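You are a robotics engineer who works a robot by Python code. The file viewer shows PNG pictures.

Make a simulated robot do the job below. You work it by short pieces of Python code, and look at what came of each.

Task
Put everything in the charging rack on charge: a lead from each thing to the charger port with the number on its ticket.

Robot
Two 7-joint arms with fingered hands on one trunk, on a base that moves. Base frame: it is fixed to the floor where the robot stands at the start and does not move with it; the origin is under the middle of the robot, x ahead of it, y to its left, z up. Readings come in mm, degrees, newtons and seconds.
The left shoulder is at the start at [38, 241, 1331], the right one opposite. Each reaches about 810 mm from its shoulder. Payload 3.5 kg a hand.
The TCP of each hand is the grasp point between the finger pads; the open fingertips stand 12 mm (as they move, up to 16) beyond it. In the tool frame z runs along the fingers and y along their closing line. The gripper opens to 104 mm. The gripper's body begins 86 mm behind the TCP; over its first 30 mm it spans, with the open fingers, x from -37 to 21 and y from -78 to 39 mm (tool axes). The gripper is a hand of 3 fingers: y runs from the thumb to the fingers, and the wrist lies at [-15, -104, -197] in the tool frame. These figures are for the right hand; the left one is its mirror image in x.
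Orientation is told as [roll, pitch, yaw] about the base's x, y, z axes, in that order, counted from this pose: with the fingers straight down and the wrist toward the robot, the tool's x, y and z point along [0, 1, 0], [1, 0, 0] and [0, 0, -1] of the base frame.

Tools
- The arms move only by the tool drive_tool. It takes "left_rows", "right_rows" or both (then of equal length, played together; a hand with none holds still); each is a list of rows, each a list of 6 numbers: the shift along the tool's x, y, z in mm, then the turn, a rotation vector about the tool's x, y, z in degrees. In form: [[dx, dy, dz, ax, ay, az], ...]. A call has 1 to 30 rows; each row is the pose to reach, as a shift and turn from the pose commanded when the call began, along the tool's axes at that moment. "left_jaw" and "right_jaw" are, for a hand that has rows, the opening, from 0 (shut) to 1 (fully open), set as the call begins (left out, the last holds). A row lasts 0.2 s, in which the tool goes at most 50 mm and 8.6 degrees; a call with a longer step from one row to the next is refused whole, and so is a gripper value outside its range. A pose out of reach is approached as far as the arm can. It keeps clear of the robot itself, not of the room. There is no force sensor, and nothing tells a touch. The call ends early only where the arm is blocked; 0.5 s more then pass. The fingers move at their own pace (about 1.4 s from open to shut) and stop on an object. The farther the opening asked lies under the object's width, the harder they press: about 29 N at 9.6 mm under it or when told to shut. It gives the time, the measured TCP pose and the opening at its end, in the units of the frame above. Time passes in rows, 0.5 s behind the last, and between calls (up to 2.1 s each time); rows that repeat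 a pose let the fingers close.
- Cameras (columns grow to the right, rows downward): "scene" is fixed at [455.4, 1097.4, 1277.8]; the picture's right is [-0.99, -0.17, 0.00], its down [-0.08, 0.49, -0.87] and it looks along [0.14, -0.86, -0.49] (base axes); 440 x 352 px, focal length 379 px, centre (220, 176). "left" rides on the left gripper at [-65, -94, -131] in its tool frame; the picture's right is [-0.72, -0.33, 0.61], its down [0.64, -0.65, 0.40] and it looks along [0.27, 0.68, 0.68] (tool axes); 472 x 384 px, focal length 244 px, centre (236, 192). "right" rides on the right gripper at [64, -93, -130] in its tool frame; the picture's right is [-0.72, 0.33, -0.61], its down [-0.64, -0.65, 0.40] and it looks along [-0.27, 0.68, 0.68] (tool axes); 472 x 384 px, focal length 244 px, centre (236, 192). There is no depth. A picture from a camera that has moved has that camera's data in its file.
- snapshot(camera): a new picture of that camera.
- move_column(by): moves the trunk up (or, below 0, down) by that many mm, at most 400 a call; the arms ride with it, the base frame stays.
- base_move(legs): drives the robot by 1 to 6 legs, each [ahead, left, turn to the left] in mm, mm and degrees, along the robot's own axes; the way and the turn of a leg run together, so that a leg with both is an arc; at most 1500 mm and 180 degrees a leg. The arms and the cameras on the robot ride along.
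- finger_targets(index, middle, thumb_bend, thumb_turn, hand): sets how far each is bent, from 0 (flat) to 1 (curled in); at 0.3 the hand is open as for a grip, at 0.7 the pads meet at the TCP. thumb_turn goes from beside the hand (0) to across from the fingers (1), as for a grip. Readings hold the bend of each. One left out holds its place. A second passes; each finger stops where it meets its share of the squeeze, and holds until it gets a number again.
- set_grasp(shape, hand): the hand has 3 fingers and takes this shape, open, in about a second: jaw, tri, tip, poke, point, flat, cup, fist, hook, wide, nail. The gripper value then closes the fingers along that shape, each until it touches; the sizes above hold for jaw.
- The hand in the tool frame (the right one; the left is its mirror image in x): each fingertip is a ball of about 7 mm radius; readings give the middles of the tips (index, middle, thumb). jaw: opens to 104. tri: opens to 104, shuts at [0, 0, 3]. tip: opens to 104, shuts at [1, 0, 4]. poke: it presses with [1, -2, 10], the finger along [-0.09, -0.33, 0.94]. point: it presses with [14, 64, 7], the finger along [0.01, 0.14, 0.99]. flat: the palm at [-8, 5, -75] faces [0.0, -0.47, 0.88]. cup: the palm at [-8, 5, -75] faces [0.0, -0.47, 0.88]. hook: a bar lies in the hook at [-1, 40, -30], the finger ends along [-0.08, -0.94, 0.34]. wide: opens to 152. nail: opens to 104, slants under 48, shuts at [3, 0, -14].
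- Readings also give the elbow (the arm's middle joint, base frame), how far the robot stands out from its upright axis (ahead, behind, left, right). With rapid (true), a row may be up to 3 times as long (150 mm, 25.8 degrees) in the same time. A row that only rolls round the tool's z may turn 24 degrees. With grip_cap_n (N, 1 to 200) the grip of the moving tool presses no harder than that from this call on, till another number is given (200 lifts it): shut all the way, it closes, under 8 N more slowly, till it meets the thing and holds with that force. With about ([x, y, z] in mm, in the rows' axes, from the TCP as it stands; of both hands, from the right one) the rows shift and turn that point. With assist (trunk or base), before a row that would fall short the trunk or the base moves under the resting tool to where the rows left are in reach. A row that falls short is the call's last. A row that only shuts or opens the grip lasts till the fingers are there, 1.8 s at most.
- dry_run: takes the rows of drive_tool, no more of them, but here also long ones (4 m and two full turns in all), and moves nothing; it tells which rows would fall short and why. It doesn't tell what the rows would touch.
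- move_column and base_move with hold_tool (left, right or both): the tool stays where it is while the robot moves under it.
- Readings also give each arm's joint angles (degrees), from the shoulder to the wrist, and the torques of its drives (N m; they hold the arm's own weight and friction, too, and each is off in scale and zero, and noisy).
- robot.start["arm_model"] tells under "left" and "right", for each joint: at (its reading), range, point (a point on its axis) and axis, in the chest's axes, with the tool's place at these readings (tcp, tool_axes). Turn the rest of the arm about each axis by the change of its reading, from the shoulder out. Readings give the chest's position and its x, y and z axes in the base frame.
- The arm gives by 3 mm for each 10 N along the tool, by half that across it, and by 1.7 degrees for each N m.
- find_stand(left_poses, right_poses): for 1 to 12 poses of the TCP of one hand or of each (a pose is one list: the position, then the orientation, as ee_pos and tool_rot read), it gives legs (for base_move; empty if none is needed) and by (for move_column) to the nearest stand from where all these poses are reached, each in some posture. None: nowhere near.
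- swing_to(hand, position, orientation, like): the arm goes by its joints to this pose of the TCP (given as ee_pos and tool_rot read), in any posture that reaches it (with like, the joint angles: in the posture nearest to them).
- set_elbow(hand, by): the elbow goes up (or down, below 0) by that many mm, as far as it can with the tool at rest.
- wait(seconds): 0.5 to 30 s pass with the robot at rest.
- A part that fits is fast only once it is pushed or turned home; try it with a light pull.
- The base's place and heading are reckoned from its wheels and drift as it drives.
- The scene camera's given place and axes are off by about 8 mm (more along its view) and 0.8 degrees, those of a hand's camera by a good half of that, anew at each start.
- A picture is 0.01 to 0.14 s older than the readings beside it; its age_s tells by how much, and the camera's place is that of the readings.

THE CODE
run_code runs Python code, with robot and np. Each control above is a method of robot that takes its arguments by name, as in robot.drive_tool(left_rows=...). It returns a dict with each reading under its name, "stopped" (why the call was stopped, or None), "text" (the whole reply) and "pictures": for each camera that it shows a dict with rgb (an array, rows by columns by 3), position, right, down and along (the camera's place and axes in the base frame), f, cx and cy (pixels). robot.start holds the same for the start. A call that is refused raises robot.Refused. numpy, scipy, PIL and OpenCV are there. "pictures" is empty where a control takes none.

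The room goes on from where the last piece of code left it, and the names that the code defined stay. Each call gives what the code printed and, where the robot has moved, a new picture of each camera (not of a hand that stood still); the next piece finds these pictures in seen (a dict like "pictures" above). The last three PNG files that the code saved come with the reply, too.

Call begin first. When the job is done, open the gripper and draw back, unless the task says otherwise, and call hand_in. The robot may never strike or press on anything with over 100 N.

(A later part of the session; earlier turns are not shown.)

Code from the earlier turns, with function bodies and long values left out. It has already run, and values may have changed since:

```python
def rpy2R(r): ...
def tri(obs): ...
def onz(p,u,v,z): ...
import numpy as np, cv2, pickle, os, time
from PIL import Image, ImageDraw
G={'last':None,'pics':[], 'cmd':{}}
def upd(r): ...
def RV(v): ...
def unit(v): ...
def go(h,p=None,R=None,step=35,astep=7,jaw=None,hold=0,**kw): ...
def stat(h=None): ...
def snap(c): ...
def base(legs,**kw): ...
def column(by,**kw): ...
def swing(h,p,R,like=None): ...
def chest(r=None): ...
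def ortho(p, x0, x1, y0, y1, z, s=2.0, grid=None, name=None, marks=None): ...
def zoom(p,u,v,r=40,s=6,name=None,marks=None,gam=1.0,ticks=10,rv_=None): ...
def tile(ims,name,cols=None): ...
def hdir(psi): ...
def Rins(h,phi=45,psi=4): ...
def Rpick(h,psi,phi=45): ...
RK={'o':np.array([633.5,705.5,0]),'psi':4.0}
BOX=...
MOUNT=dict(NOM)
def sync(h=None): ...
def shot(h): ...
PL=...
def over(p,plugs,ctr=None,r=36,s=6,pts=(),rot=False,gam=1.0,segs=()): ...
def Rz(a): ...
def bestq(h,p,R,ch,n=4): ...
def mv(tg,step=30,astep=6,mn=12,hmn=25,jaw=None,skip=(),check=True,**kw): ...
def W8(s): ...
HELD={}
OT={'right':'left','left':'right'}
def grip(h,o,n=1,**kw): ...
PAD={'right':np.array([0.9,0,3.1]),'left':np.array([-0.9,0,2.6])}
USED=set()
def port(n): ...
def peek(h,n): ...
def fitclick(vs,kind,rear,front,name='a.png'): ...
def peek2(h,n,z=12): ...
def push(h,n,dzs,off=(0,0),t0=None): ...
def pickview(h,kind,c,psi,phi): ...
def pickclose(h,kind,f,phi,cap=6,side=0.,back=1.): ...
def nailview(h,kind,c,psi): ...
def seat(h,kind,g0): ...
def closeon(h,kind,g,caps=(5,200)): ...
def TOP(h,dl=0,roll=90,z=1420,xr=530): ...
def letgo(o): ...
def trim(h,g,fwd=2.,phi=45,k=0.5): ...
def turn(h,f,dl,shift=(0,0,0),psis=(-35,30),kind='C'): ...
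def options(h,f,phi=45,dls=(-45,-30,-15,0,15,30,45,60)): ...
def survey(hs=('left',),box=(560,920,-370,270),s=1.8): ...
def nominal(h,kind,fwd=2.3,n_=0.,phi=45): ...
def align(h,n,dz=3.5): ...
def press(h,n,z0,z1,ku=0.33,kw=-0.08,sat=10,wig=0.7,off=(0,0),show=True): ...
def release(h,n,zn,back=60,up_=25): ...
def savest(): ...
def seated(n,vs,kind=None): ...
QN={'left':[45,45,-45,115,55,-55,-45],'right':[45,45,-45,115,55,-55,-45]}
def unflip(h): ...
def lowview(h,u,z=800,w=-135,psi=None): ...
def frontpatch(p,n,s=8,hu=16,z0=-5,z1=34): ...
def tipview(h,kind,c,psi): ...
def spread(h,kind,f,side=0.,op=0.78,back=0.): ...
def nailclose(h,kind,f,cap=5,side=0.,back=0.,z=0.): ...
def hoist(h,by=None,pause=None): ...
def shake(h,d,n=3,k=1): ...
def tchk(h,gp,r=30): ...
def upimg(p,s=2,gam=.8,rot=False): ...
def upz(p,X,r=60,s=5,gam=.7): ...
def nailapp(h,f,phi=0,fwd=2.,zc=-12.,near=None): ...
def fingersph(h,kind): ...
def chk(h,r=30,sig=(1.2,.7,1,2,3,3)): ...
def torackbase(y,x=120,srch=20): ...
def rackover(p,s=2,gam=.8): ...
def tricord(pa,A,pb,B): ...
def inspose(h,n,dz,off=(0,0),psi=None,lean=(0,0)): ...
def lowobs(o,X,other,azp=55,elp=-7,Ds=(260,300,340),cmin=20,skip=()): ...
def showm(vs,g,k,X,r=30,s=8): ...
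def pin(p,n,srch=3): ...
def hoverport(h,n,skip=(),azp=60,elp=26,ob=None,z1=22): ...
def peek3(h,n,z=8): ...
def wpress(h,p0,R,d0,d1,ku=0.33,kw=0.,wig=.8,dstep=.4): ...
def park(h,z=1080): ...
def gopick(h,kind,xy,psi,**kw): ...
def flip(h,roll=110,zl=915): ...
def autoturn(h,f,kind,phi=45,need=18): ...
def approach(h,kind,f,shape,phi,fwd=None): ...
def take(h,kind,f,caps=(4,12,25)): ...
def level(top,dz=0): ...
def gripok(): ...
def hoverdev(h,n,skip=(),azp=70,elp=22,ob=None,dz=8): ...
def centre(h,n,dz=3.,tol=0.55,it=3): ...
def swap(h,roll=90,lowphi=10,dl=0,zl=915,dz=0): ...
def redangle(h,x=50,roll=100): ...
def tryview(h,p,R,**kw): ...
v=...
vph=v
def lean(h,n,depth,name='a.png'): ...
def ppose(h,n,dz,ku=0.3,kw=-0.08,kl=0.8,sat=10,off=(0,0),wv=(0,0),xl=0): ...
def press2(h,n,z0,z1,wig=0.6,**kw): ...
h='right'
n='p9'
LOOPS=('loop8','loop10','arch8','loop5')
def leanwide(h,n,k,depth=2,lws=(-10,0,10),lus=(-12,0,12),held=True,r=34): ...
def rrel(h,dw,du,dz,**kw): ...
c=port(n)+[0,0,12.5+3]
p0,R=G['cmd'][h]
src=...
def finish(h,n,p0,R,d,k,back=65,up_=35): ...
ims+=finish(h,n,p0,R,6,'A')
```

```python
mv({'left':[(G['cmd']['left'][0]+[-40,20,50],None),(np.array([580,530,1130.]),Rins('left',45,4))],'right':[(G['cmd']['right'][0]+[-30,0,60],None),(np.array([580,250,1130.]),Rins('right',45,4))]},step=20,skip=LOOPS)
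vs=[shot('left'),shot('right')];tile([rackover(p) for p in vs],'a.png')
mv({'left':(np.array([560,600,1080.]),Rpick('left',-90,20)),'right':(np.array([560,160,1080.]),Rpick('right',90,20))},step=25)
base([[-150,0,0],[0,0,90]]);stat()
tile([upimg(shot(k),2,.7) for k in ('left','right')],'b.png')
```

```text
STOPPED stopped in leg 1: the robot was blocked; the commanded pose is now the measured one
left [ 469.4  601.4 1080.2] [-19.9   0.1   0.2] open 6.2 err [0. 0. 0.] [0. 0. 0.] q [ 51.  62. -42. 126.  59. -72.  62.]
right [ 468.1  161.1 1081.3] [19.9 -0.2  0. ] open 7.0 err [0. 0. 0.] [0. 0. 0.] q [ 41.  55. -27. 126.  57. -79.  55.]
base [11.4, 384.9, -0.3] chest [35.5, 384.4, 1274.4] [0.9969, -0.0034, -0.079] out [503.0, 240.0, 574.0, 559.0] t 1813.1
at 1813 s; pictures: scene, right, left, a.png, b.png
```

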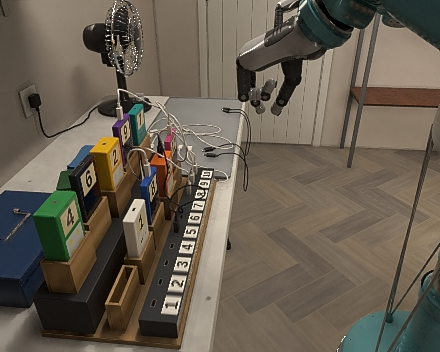

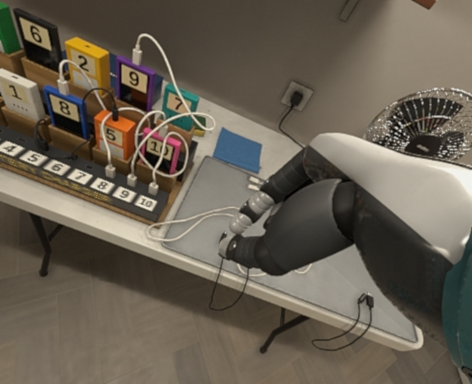

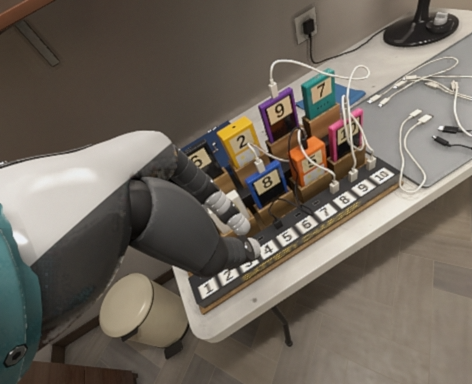

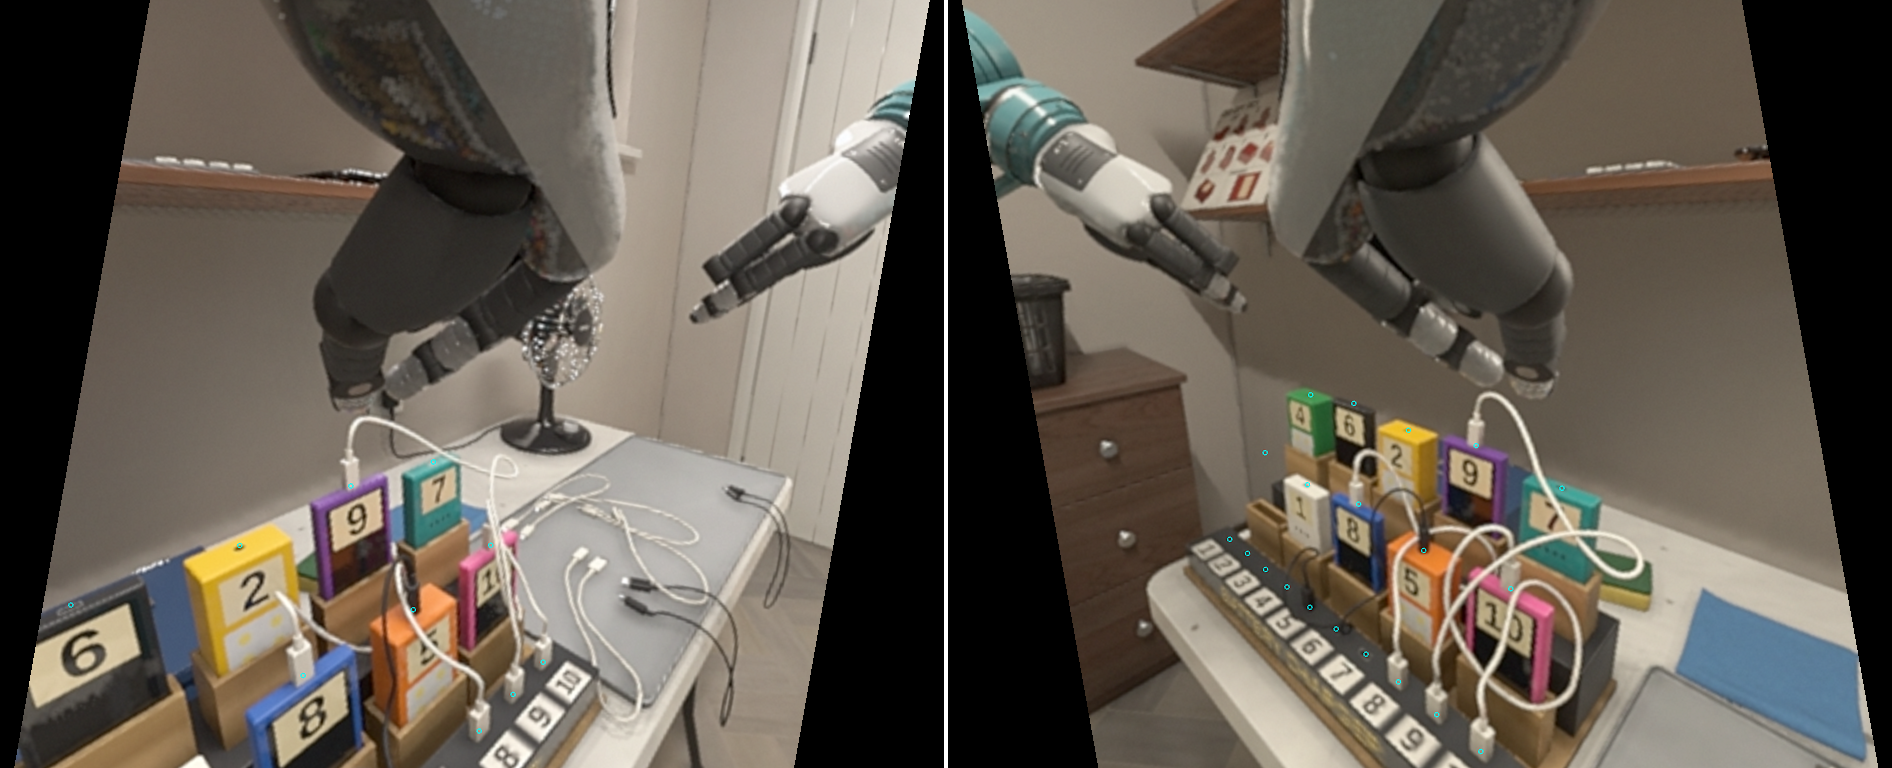

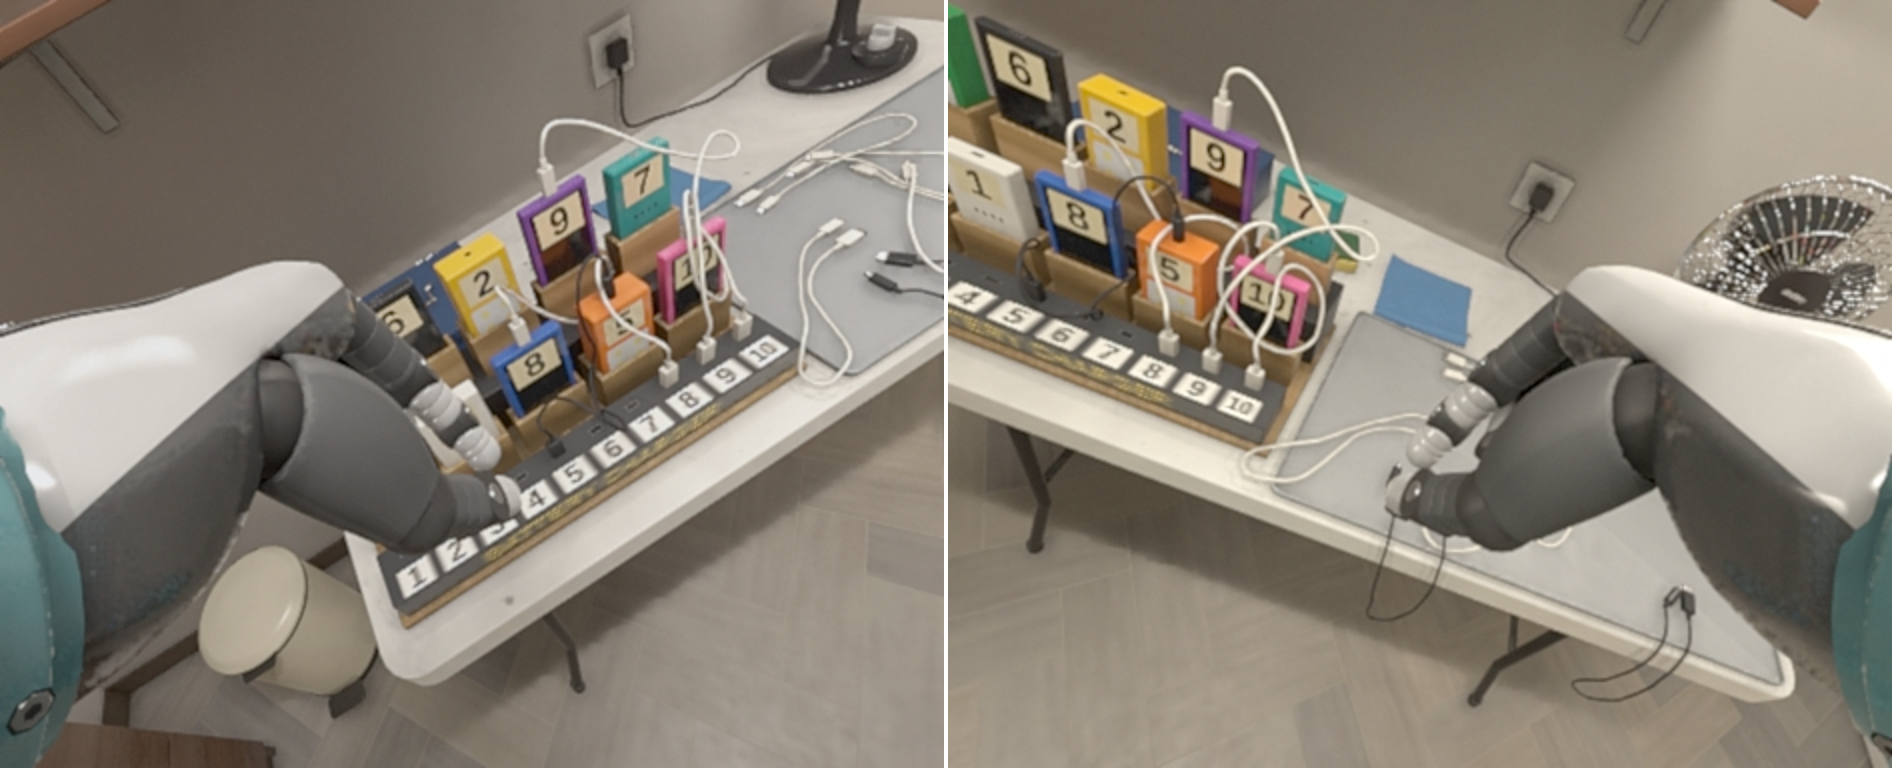

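```python
open('/workdir/notes.txt','a').write('MISHAP: base bumped something behind when backing to x~0 at y=385 (t=1813).\n')
base([[90,0,0]])
def camR_for(h,along,up=(0,0,1)):
    a=unit(along);r=unit(np.cross(a,up));d=np.cross(a,r);return np.array([r,d,a]).T@MOUNT[h][1].T
def findview(h,along,cands,rolls=range(0,360,30)):
    L=[]
    for p in cands:
        for ro in rolls:
            R=RV(unit(along)*ro)@camR_for(h,along);m,q=bestq(h,np.array(p,float),R,chest(),2)
            if m>0: L.append((m,p,R,q))
    L.sort(key=lambda t:-t[0]);print([(l[0],l[1],l[3]) for l in L[:3]]);return L[0]
b=findview('left',[-1,0.15,-.55],[(100,950,1050),(150,900,1000),(50,900,950)])
swing('left',np.array(b[1],float),b[2],like=b[3]);v=shot('left');upimg(v,2,.7,rot=True).save('a.png');print(v['position'],v['along'])
```

```text
[(40, (100, 950, 1050), array([ 69,  17, 106,  91,  47,  75,  93])), (33, (150, 900, 1000), array([   1,  114,  -56,  105,  -69,   81, -120])), (30, (100, 950, 1050), array([56,  7, 99, 96, 54, 79, 62]))]
Traceback (most recent call last):
  File "code258", line 13, in <module>
    swing('left',np.array(b[1],float),b[2],like=b[3]);v=shot('left');upimg(v,2,.7,rot=True).save('a.png');print(v['position'],v['along'])
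    ~~~~~^^^^^^^^^^^^^^^^^^^^^^^^^^^^^^^^^^^^^^^^^^^^
Refused: it found no way there; nothing moved
at 1814 s; pictures: scene, right, left
```

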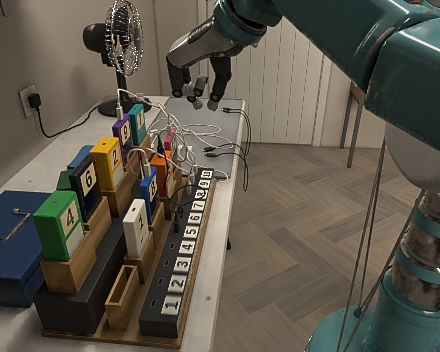

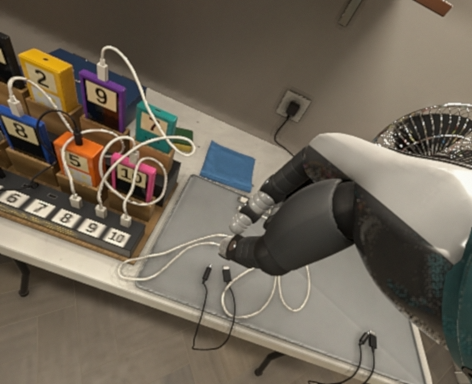

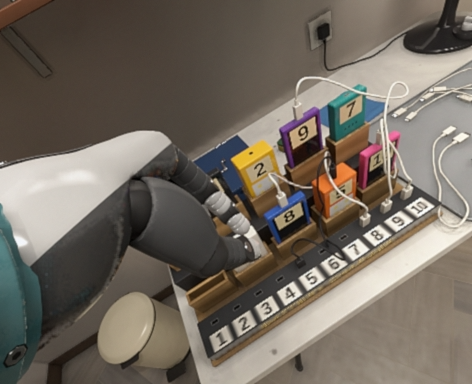

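```python
def findview(h,along,cands,rolls=range(0,360,30)):
    L=[]
    for p in cands:
        for ro in rolls:
            R=RV(unit(along)*ro)@camR_for(h,along);m,q=bestq(h,np.array(p,float),R,chest(),2)
            if m>8: L.append((min(m,25)-np.abs(q-np.array(G['last'][h+'_joint angles'])).sum()/25,p,R,q))
    L.sort(key=lambda t:-t[0])
    for b in L[:10]:
        try: swing(h,np.array(b[1],float),b[2],like=b[3]);v=shot(h);print(v['position'].round(),v['along'].round(2));return v
        except robot.Refused as e: print('refused')
mv({'left':(np.array([470,800,1080.]),None)})
v=findview('left',[-.8,0.2,-.55],[(330,950,1000),(350,900,950),(300,1000,1050)]);upimg(v,2,.7,rot=True).save('a.png')
```

```text
[ 451.  996. 1152.] [-0.81  0.19 -0.55]
at 1819 s; pictures: scene, left, a.png
```

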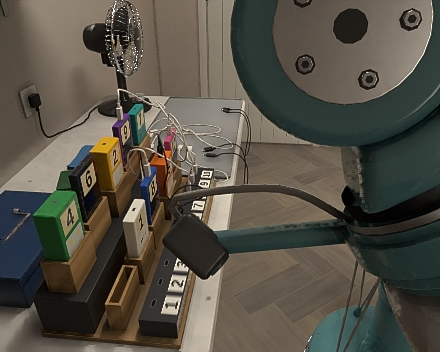

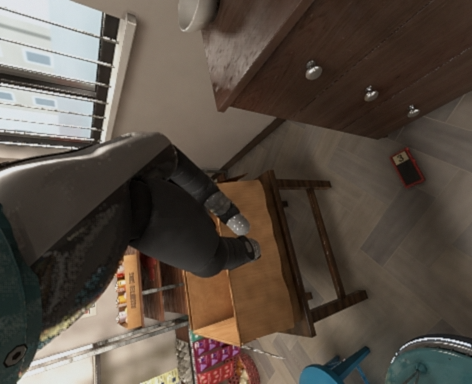

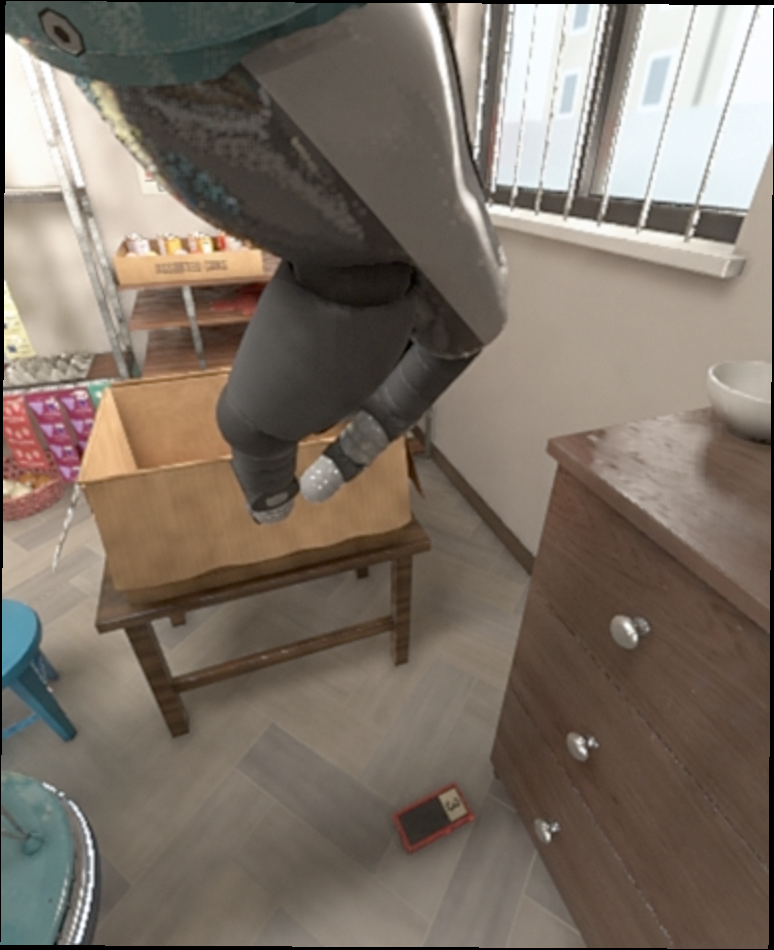

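```python
vback=v
ortho(v,-900,700,100,1700,0,0.55,100,'a.png');ortho(vph,-900,700,100,1700,0,0.55,100,'b.png')
tile([Image.open('a.png'),Image.open('b.png')],'a.png');os.remove('b.png');print(G['last']['robot x, y, heading'])
```

```text
[99.9, 386.3, -0.0]
at 1819 s; pictures: a.png
```

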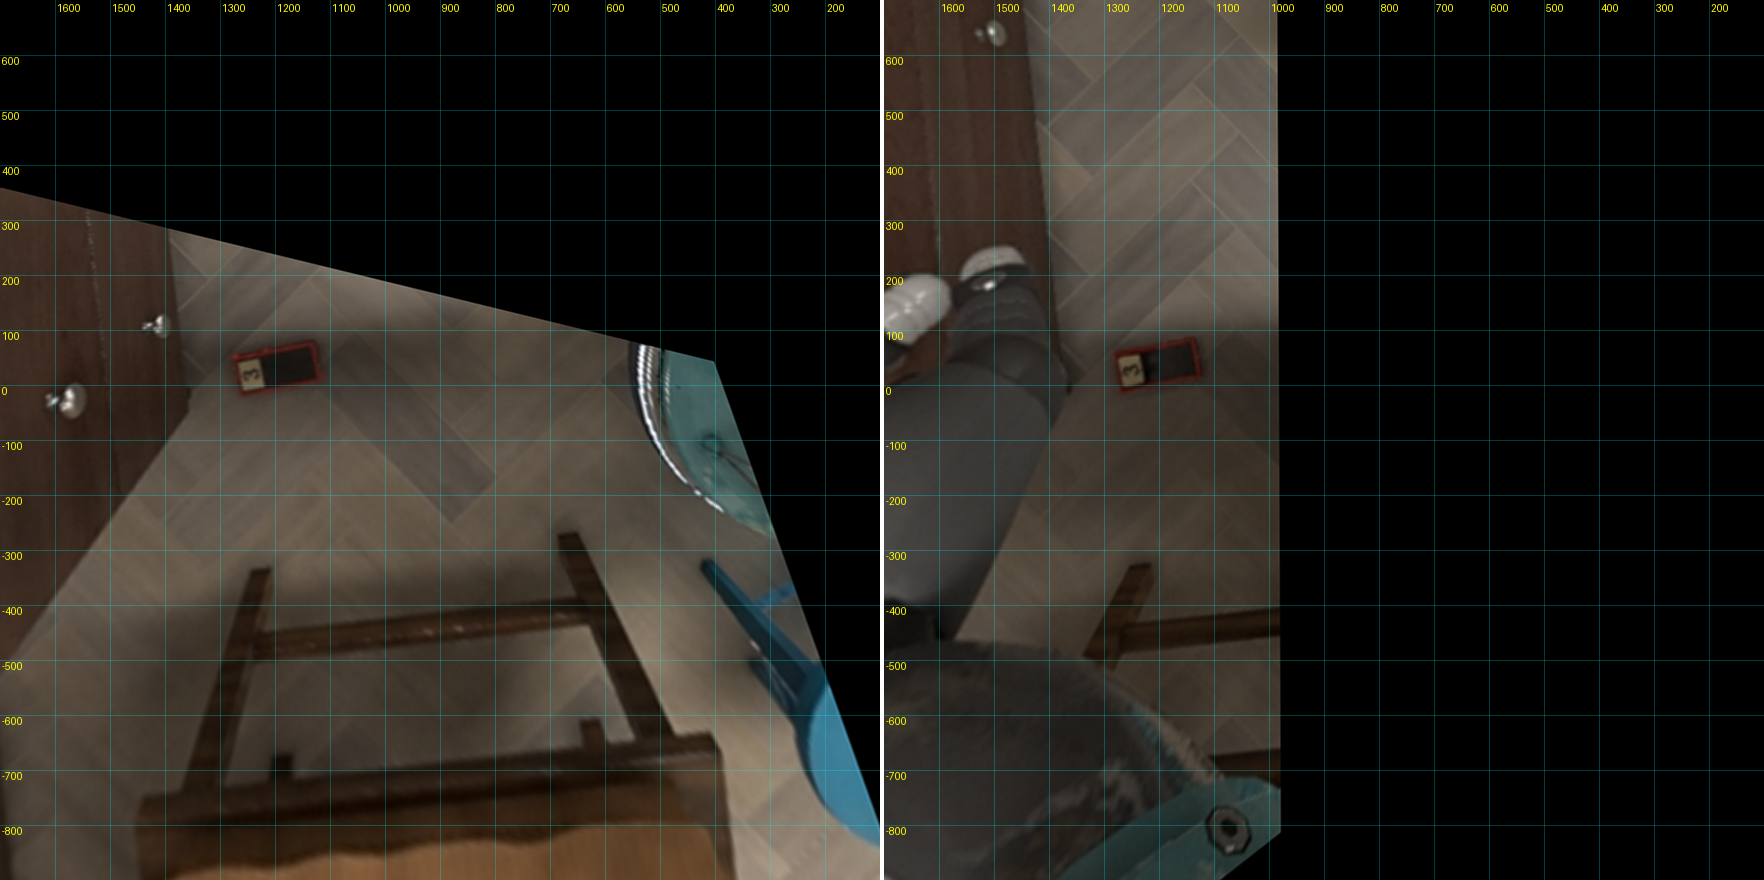

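```python
def B2W(p,R=None):
    b=G['last']['robot x, y, heading'];Rr=Rz(b[2]);P=np.array([b[0],b[1],0])+Rr@np.array(p,float);return P if R is None else (P,Rr@R)
def bmove(legs,**kw):
    r=base(legs,**kw)
    if r['stopped']: raise Exception('base stopped')
swing('left',np.array([450,750,1020.]),Rpick('left',-90,10),like=QN['left'])
mv({'left':B2W([330,220,880],rpy2R([0,0,0])),'right':B2W([330,-220,880],rpy2R([0,0,0]))},step=25);stat()
for h in ('left','right'): upd(robot.set_elbow(hand=h,by=-150))
sync();stat();print(G['last']['left_elbow'],G['last']['right_elbow'])
```

```text
left [430.1 605.6 880.7] [-0.2  0.1  0.3] open 6.2 err [ 0.05 -0.18  0.18] [-0.05  0.03  0.08] q [-14.  24. -13. 138.   2. -79.  27.]
right [430.8 167.4 879.7] [ 0.  -0.1 -0.2] open 7.0 err [ 0.23  0.28 -0.08] [-0.   -0.03 -0.05] q [  9.  54. -47. 137.   4. -77.  65.]
base [99.9, 386.3, -0.0] chest [127.3, 384.2, 1274.6] [0.9969, -0.0033, -0.0792] out [375.0, 240.0, 423.0, 543.0] t 1823.9
left [430.2 606.4 879.8] [-0.4  0.2  0.2] open 6.2 err [0. 0. 0.] [0. 0. 0.] q [-16.   8.  -4. 137.   1. -79.  10.]
right [430.3 167.5 879.5] [0.  0.  0.1] open 7.0 err [0. 0. 0.] [0. 0. 0.] q [-15.  13.  -9. 137.  -0. -79.  16.]
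base [99.9, 386.4, -0.0] chest [125.9, 385.0, 1273.6] [0.9969, -0.0034, -0.0792] out [375.0, 240.0, 334.0, 362.0] t 1826.5
[67.8, 667.5, 982.9] [71.9, 81.8, 983.5]
at 1826 s; pictures: scene, right, left
```

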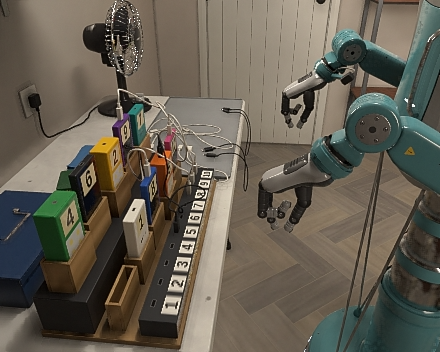

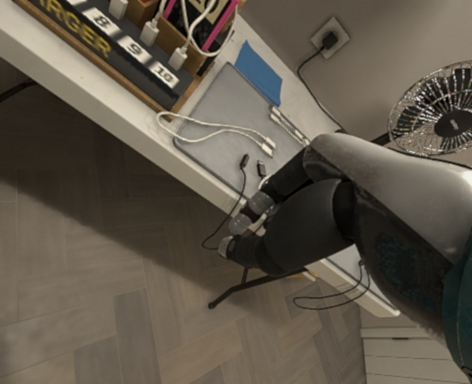

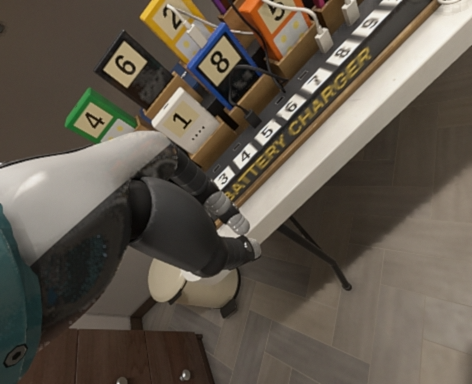

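```python
bmove([[35,0,0],[0,0,90]]);stat()
for by in (-200,-200):
    r=column(by);print(r['text'][:200]);print(G['last']['chest position'],G['last']['chest axes'],G['last']['trunk travel left (down, up)'],G['last']['stands out'])
stat();tile([upimg(shot(k),2,.7) for k in ('left','right')],'b.png')
```

```text
left [-92.8 715.1 880.9] [-0.4  0.1 90.7] open 6.2 err [0. 0. 0.] [0. 0. 0.] q [-16.   8.  -4. 138.   1. -79.  10.]
right [347.5 718.8 880.2] [ 0.  -0.1 90.5] open 7.0 err [0. 0. 0.] [0. 0. 0.] q [-15.  13.  -9. 137.  -0. -79.  16.]
base [130.2, 387.7, 89.9] chest [132.5, 413.1, 1274.0] [-0.0054, 0.9968, -0.0794] out [376.0, 240.0, 334.0, 363.0] t 1831.1
time: 1834.1
left_ee_pos: [-91.6, 711.7, 665.9]
left_tool_rot: [-0.4, 3.4, 90.6]
left_opening: 6.2
left_shape: tip
left_bend: [0.66, 0.93, 0.67, 1.0]
left_fingertips: [[-0.7, 10.5, 3.8], [8.9, -3.3, -
[132.5, 475.8, 1075.6] [[-0.0044, 0.9668, -0.2554], [-1.0, -0.0046, 0.0], [-0.0012, 0.2554, 0.9668]] [-168.0, 586.0] [378.0, 240.0, 338.0, 351.0]
time: 1836.8
left_ee_pos: [-91.6, 690.2, 454.9]
left_tool_rot: [-0.3, 16.2, 90.6]
left_opening: 6.2
left_shape: tip
left_bend: [0.66, 0.93, 0.67, 1.0]
left_fingertips: [[-0.7, 10.5, 3.8], [8.9, -3.3, 
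[131.0, 553.5, 908.0] [[-0.004, 0.8814, -0.4724], [-1.0, -0.0046, 0.0], [-0.0021, 0.4724, 0.8814]] [0.0, 754.0] [375.0, 240.0, 339.0, 347.0]
left [-91.6 690.2 454.9] [-0.3 16.2 90.6] open 6.2 err [0. 0. 0.] [0. 0. 0.] q [-20.   9.  -4. 144.  -1. -75.  11.]
right [346.4 695.9 454.6] [ 0.  15.8 90.5] open 7.0 err [0. 0. 0.] [0. 0. 0.] q [-19.  10.  -7. 144.  -3. -75.  13.]
base [130.2, 387.6, 89.9] chest [131.0, 553.5, 908.0] [-0.004, 0.8814, -0.4724] out [375.0, 240.0, 339.0, 347.0] t 1836.8
at 1837 s; pictures: scene, right, left, b.png
```

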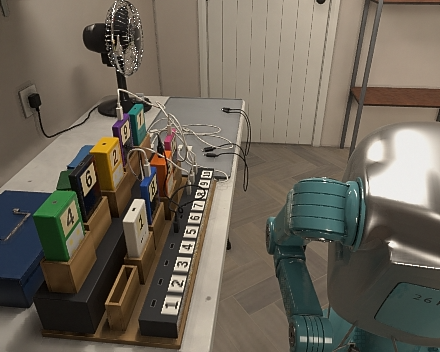

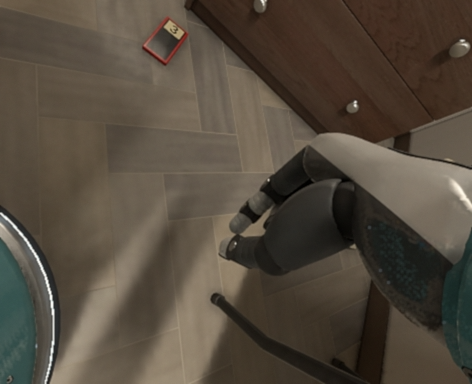

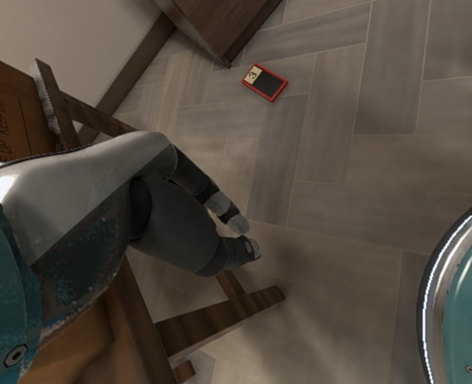

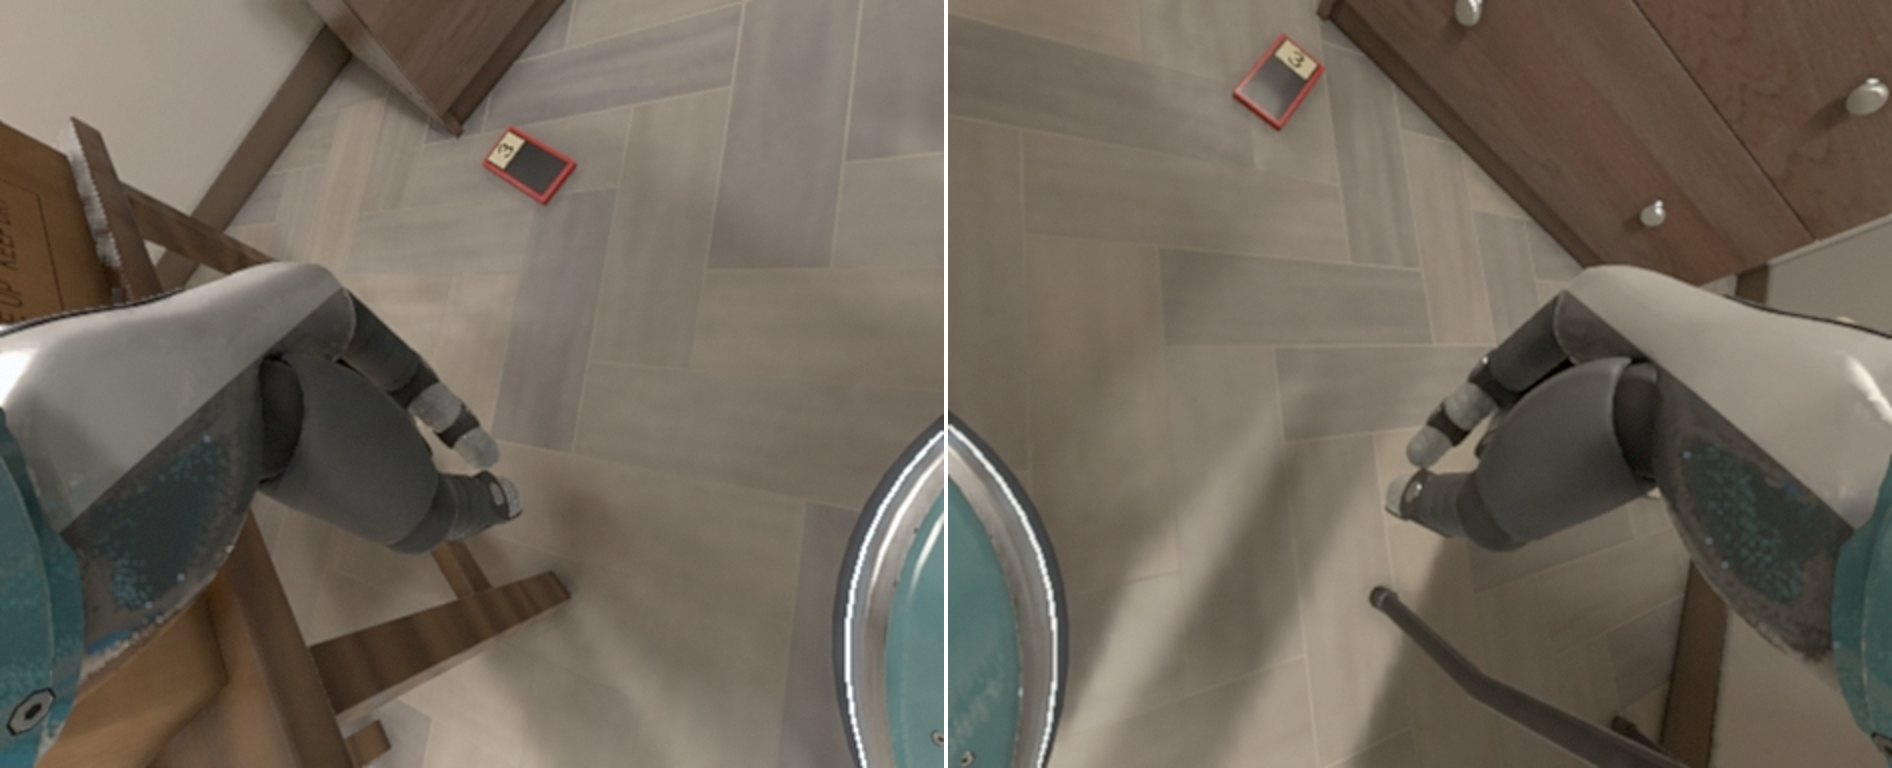

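```python
open('/workdir/notes.txt','a').write('floor: lowest chest z908 ahead166; TCP>=92, flat fingertip>=34. phone (33,1198) az99. low table x<-250 (y640-1250), stool behind (x<-220,y~300), drawers front (-30,1355)-(700,1450).\n')
def mvf(tg,**kw): return mv(tg,skip=tuple(BOX),**kw)
mvf({'right':[B2W([380,-200,330],rpy2R([0,0,30])),B2W([400,-150,200],rpy2R([0,-10,80]))]},step=20)
v=shot('right');print(v['position'],v['along']);upimg(v,2,.6,rot=True).save('a.png');stat('right')
```

```text
STOPPED: stopped in row 10 (right hand): the arm was blocked; the commanded pose is now the measured one
Traceback (most recent call last):
  File "code263", line 3, in <module>
    mvf({'right':[B2W([380,-200,330],rpy2R([0,0,30])),B2W([400,-150,200],rpy2R([0,-10,80]))]},step=20)
    ~~~^^^^^^^^^^^^^^^^^^^^^^^^^^^^^^^^^^^^^^^^^^^^^^^^^^^^^^^^^^^^^^^^^^^^^^^^^^^^^^^^^^^^^^^^^^^^^^^
  File "code263", line 2, in mvf
    def mvf(tg,**kw): return mv(tg,skip=tuple(BOX),**kw)
                             ~~^^^^^^^^^^^^^^^^^^^^^^^^^
Exception: stopped
at 1839 s; pictures: scene, right
```

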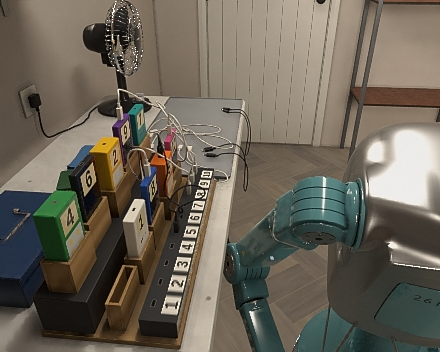

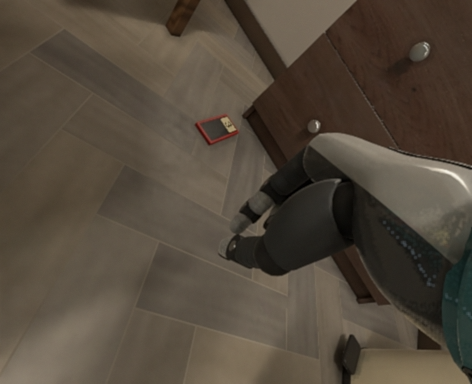

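```python
open('/workdir/notes.txt','a').write('MISHAP: right elbow touched work table edge (t=1839). elbows swing out on their own!\n')
stat('right');print(G['last']['right_elbow'],G['last']['stands out'])
mvf({'right':B2W([330,-160,360],rpy2R([0,5,5]))},step=10);upd(robot.set_elbow(hand='right',by=-150));sync();print(G['last']['right_elbow'],G['last']['stands out'])
S2=snap('scene');old=[p for p in G['pics'] if p['cam']=='scene'][-2]
a=np.asarray(S2['rgb']).astype(float);b_=np.asarray(old['rgb']).astype(float)
tile([zoom(old,120,230,110,3),zoom(S2,120,230,110,3),Image.fromarray(np.clip(np.abs(a-b_)*3,0,255).astype(np.uint8)).crop((10,120,230,340)).resize((660,660))],'a.png')
```

```text
right [329.2 766.7 328. ] [  0.2  -0.5 120.7] open 6.9 err [0. 0. 0.] [0. 0. 0.] q [ -2.  29. -20. 108.  16. -32.  -4.]
[508.7, 462.2, 651.3] [429.0, 240.0, 339.0, 449.0]
[438.1, 399.1, 657.0] [384.0, 240.0, 339.0, 370.0]
at 1842 s; pictures: scene, right, a.png
```

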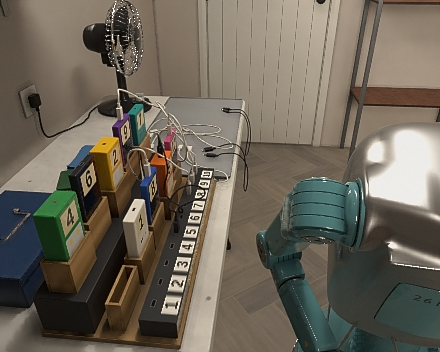

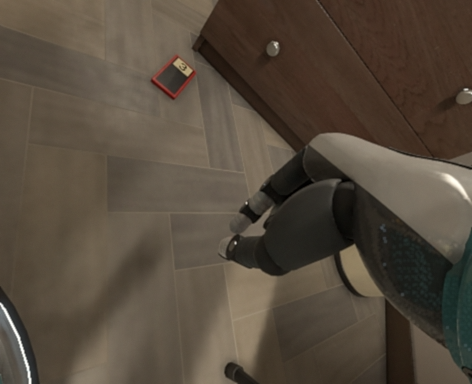

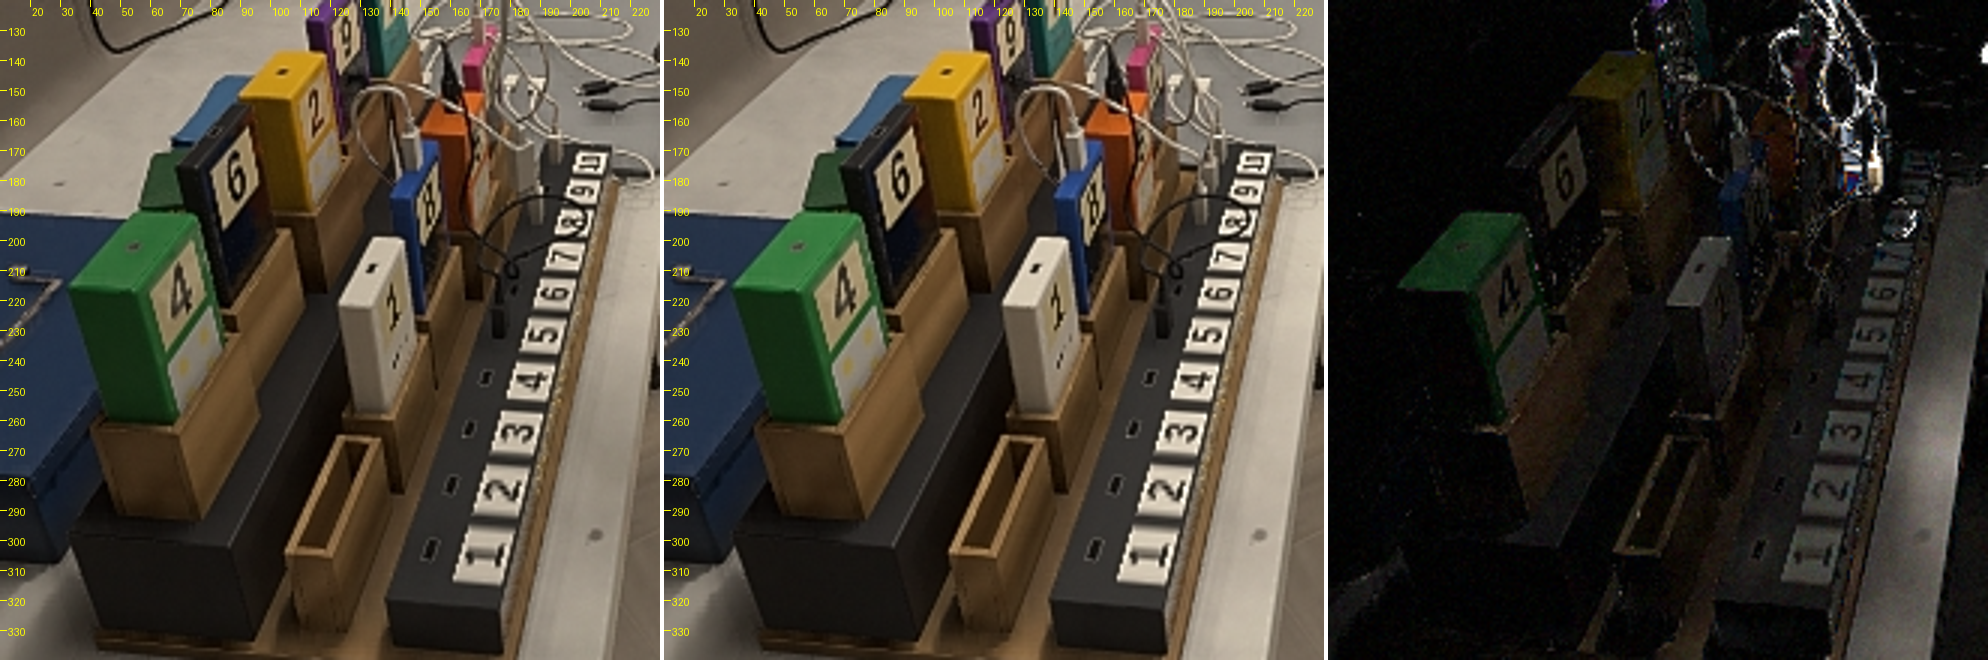

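```python
mvf({'right':B2W([300,-200,450],rpy2R([0,15,0]))},step=10);upd(robot.set_elbow(hand='right',by=-100));sync();print(G['last']['stands out'])
column(200);column(170);print(G['last']['stands out'],G['last']['chest position']);stat()
```

```text
[372.0, 240.0, 339.0, 400.0]
[372.0, 240.0, 352.0, 345.0] [132.2, 412.3, 1274.7]
left [-92.5 690.2 823.1] [-0.2 16.2 90.6] open 6.2 err [0. 0. 0.] [0. 0. 0.] q [-11.  11.  -7. 126.   5. -88.  13.]
right [330.9 688.5 822.4] [-0.2 15.1 90.3] open 6.9 err [0. 0. 0.] [0. 0. 0.] q [-12.  10. -12. 127.   0. -87.  16.]
base [130.2, 387.7, 89.9] chest [132.2, 412.3, 1274.7] [-0.0045, 0.9968, -0.0793] out [372.0, 240.0, 352.0, 345.0] t 1850.7
at 1851 s; pictures: scene, right, left
```

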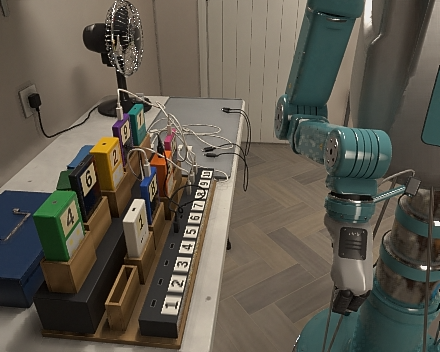

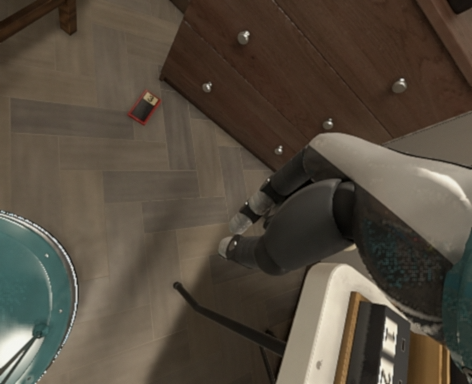

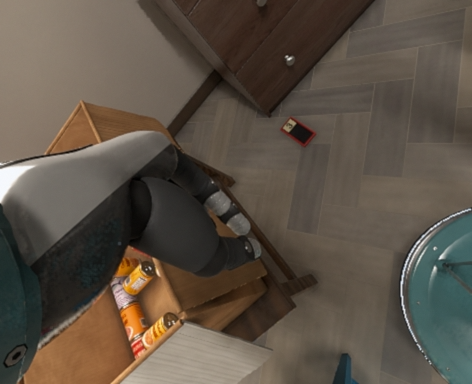

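```python
mvf({'left':B2W([335,220,890],rpy2R([0,0,0])),'right':B2W([335,-220,890],rpy2R([0,0,0]))},step=15);print(G['last']['stands out'])
bmove([[0,0,-90]])
mv({'left':[(np.array([520,600,1000.]),Rpick('left',-90,15)),(np.array([660,620,1200.]),rpy2R([-20,-30,0])),(np.array([720,640,1330.]),rpy2R([-15,-35,10]))],'right':[(np.array([520,160,1000.]),Rpick('right',90,15)),(np.array([660,160,1200.]),rpy2R([20,-30,0])),(np.array([720,200,1330.]),rpy2R([15,-35,-10]))]},step=25)
vs=[shot('left'),shot('right')];tile([upimg(v,2,.7) for v in vs],'a.png')
```

```text
[383.0, 240.0, 365.0, 369.0]
at 1861 s; pictures: scene, right, left, a.png
```

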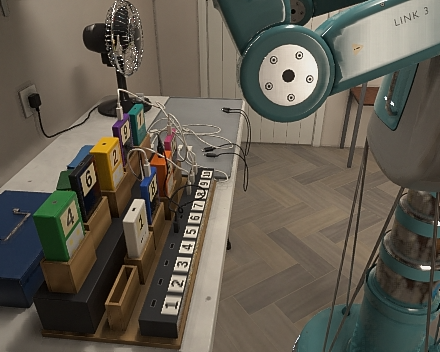

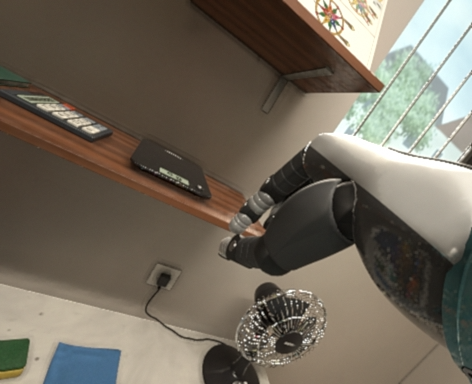

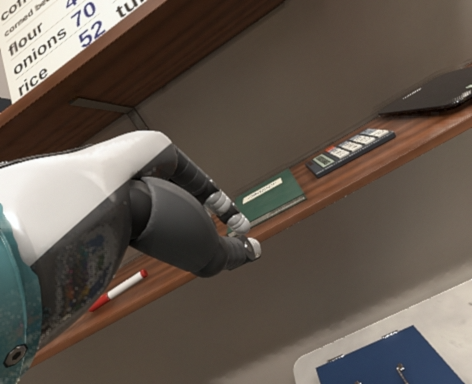

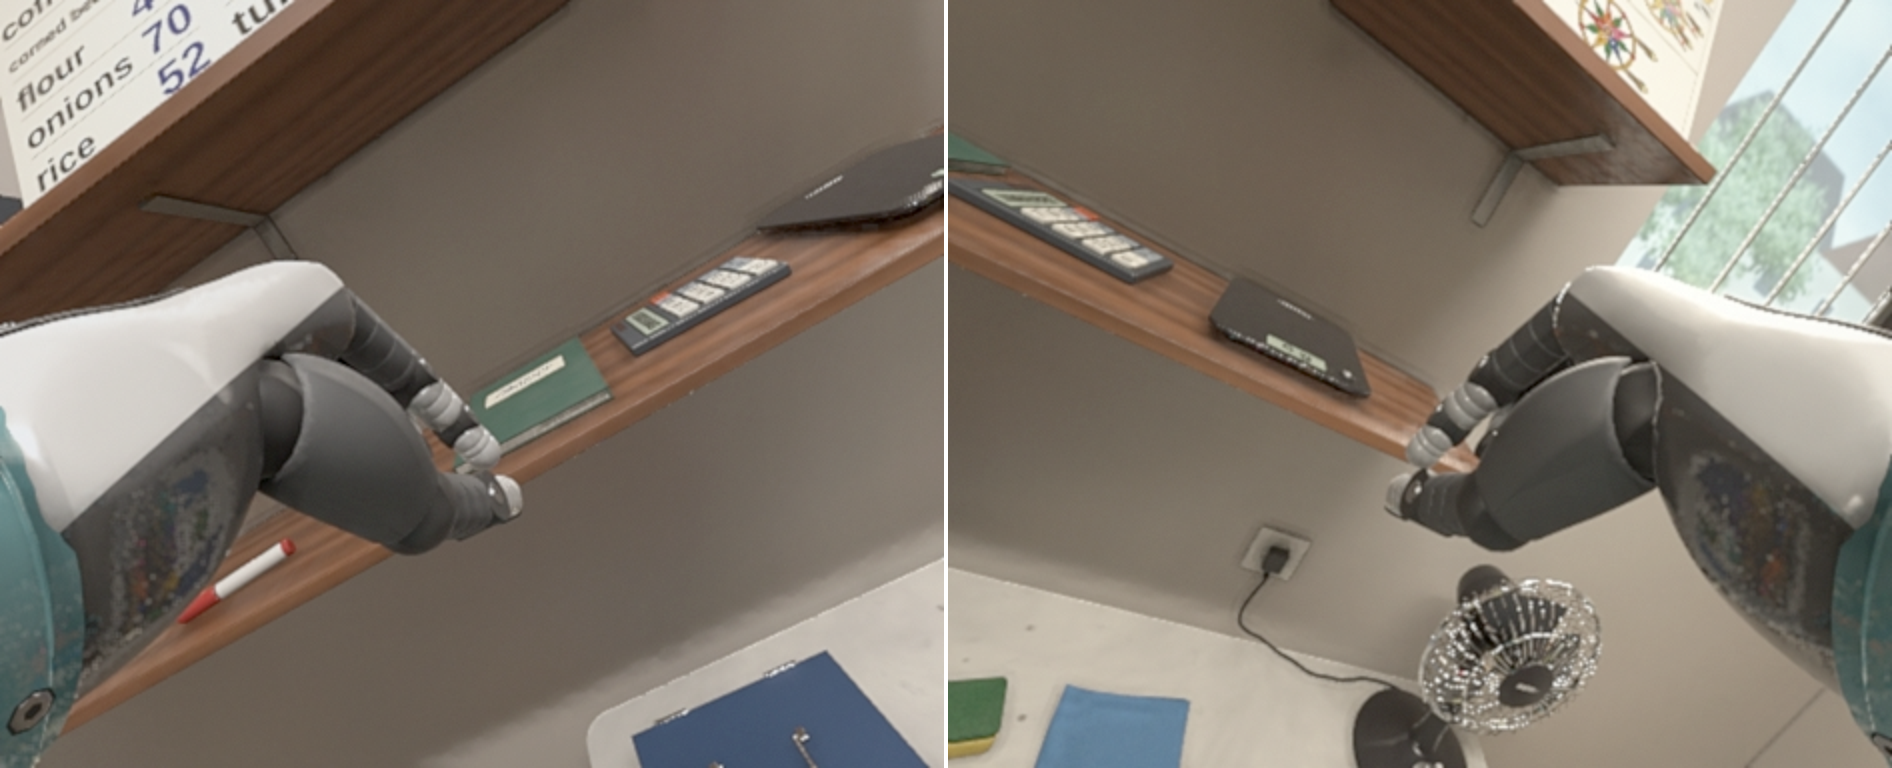

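```python
A,e=tri([(vs[0],395,134),(vs[1],95,136.5)]);print(A,e);z=A[2]
for nm,pts in (('calc',[(395,134),(317,173),(306,165)]),('book',[(305,198),(290,170),(228,232)]),('marker',[(145,273),(90,310)])): print(nm,[onz(vs[0],*p,z).round() for p in pts])
P=[p for p in G['pics'] if p['cam']=='right' and abs(p['position'][0]-760)<80 and p['position'][2]>1050 and p['base'][0]>140]
print(len(P));p=P[-1];tile([ortho(p,820,1100,200,520,770,2.5),ortho(p,820,1100,200,520,740,2.5)],'a.png');zoom(p,107,277,45,8,'b.png')
```

```text
[1030.37  409.24 1250.58] [2.19, 2.15]
calc [array([1018.,  414., 1251.]), array([1028.,  555., 1251.]), array([1120.,  562., 1251.])]
book [array([ 940.,  594., 1251.]), array([1151.,  599., 1251.]), array([ 962.,  745., 1251.])]
marker [array([ 969.,  954., 1251.]), array([ 922., 1075., 1251.])]
12
at 1861 s; pictures: a.png, b.png
```

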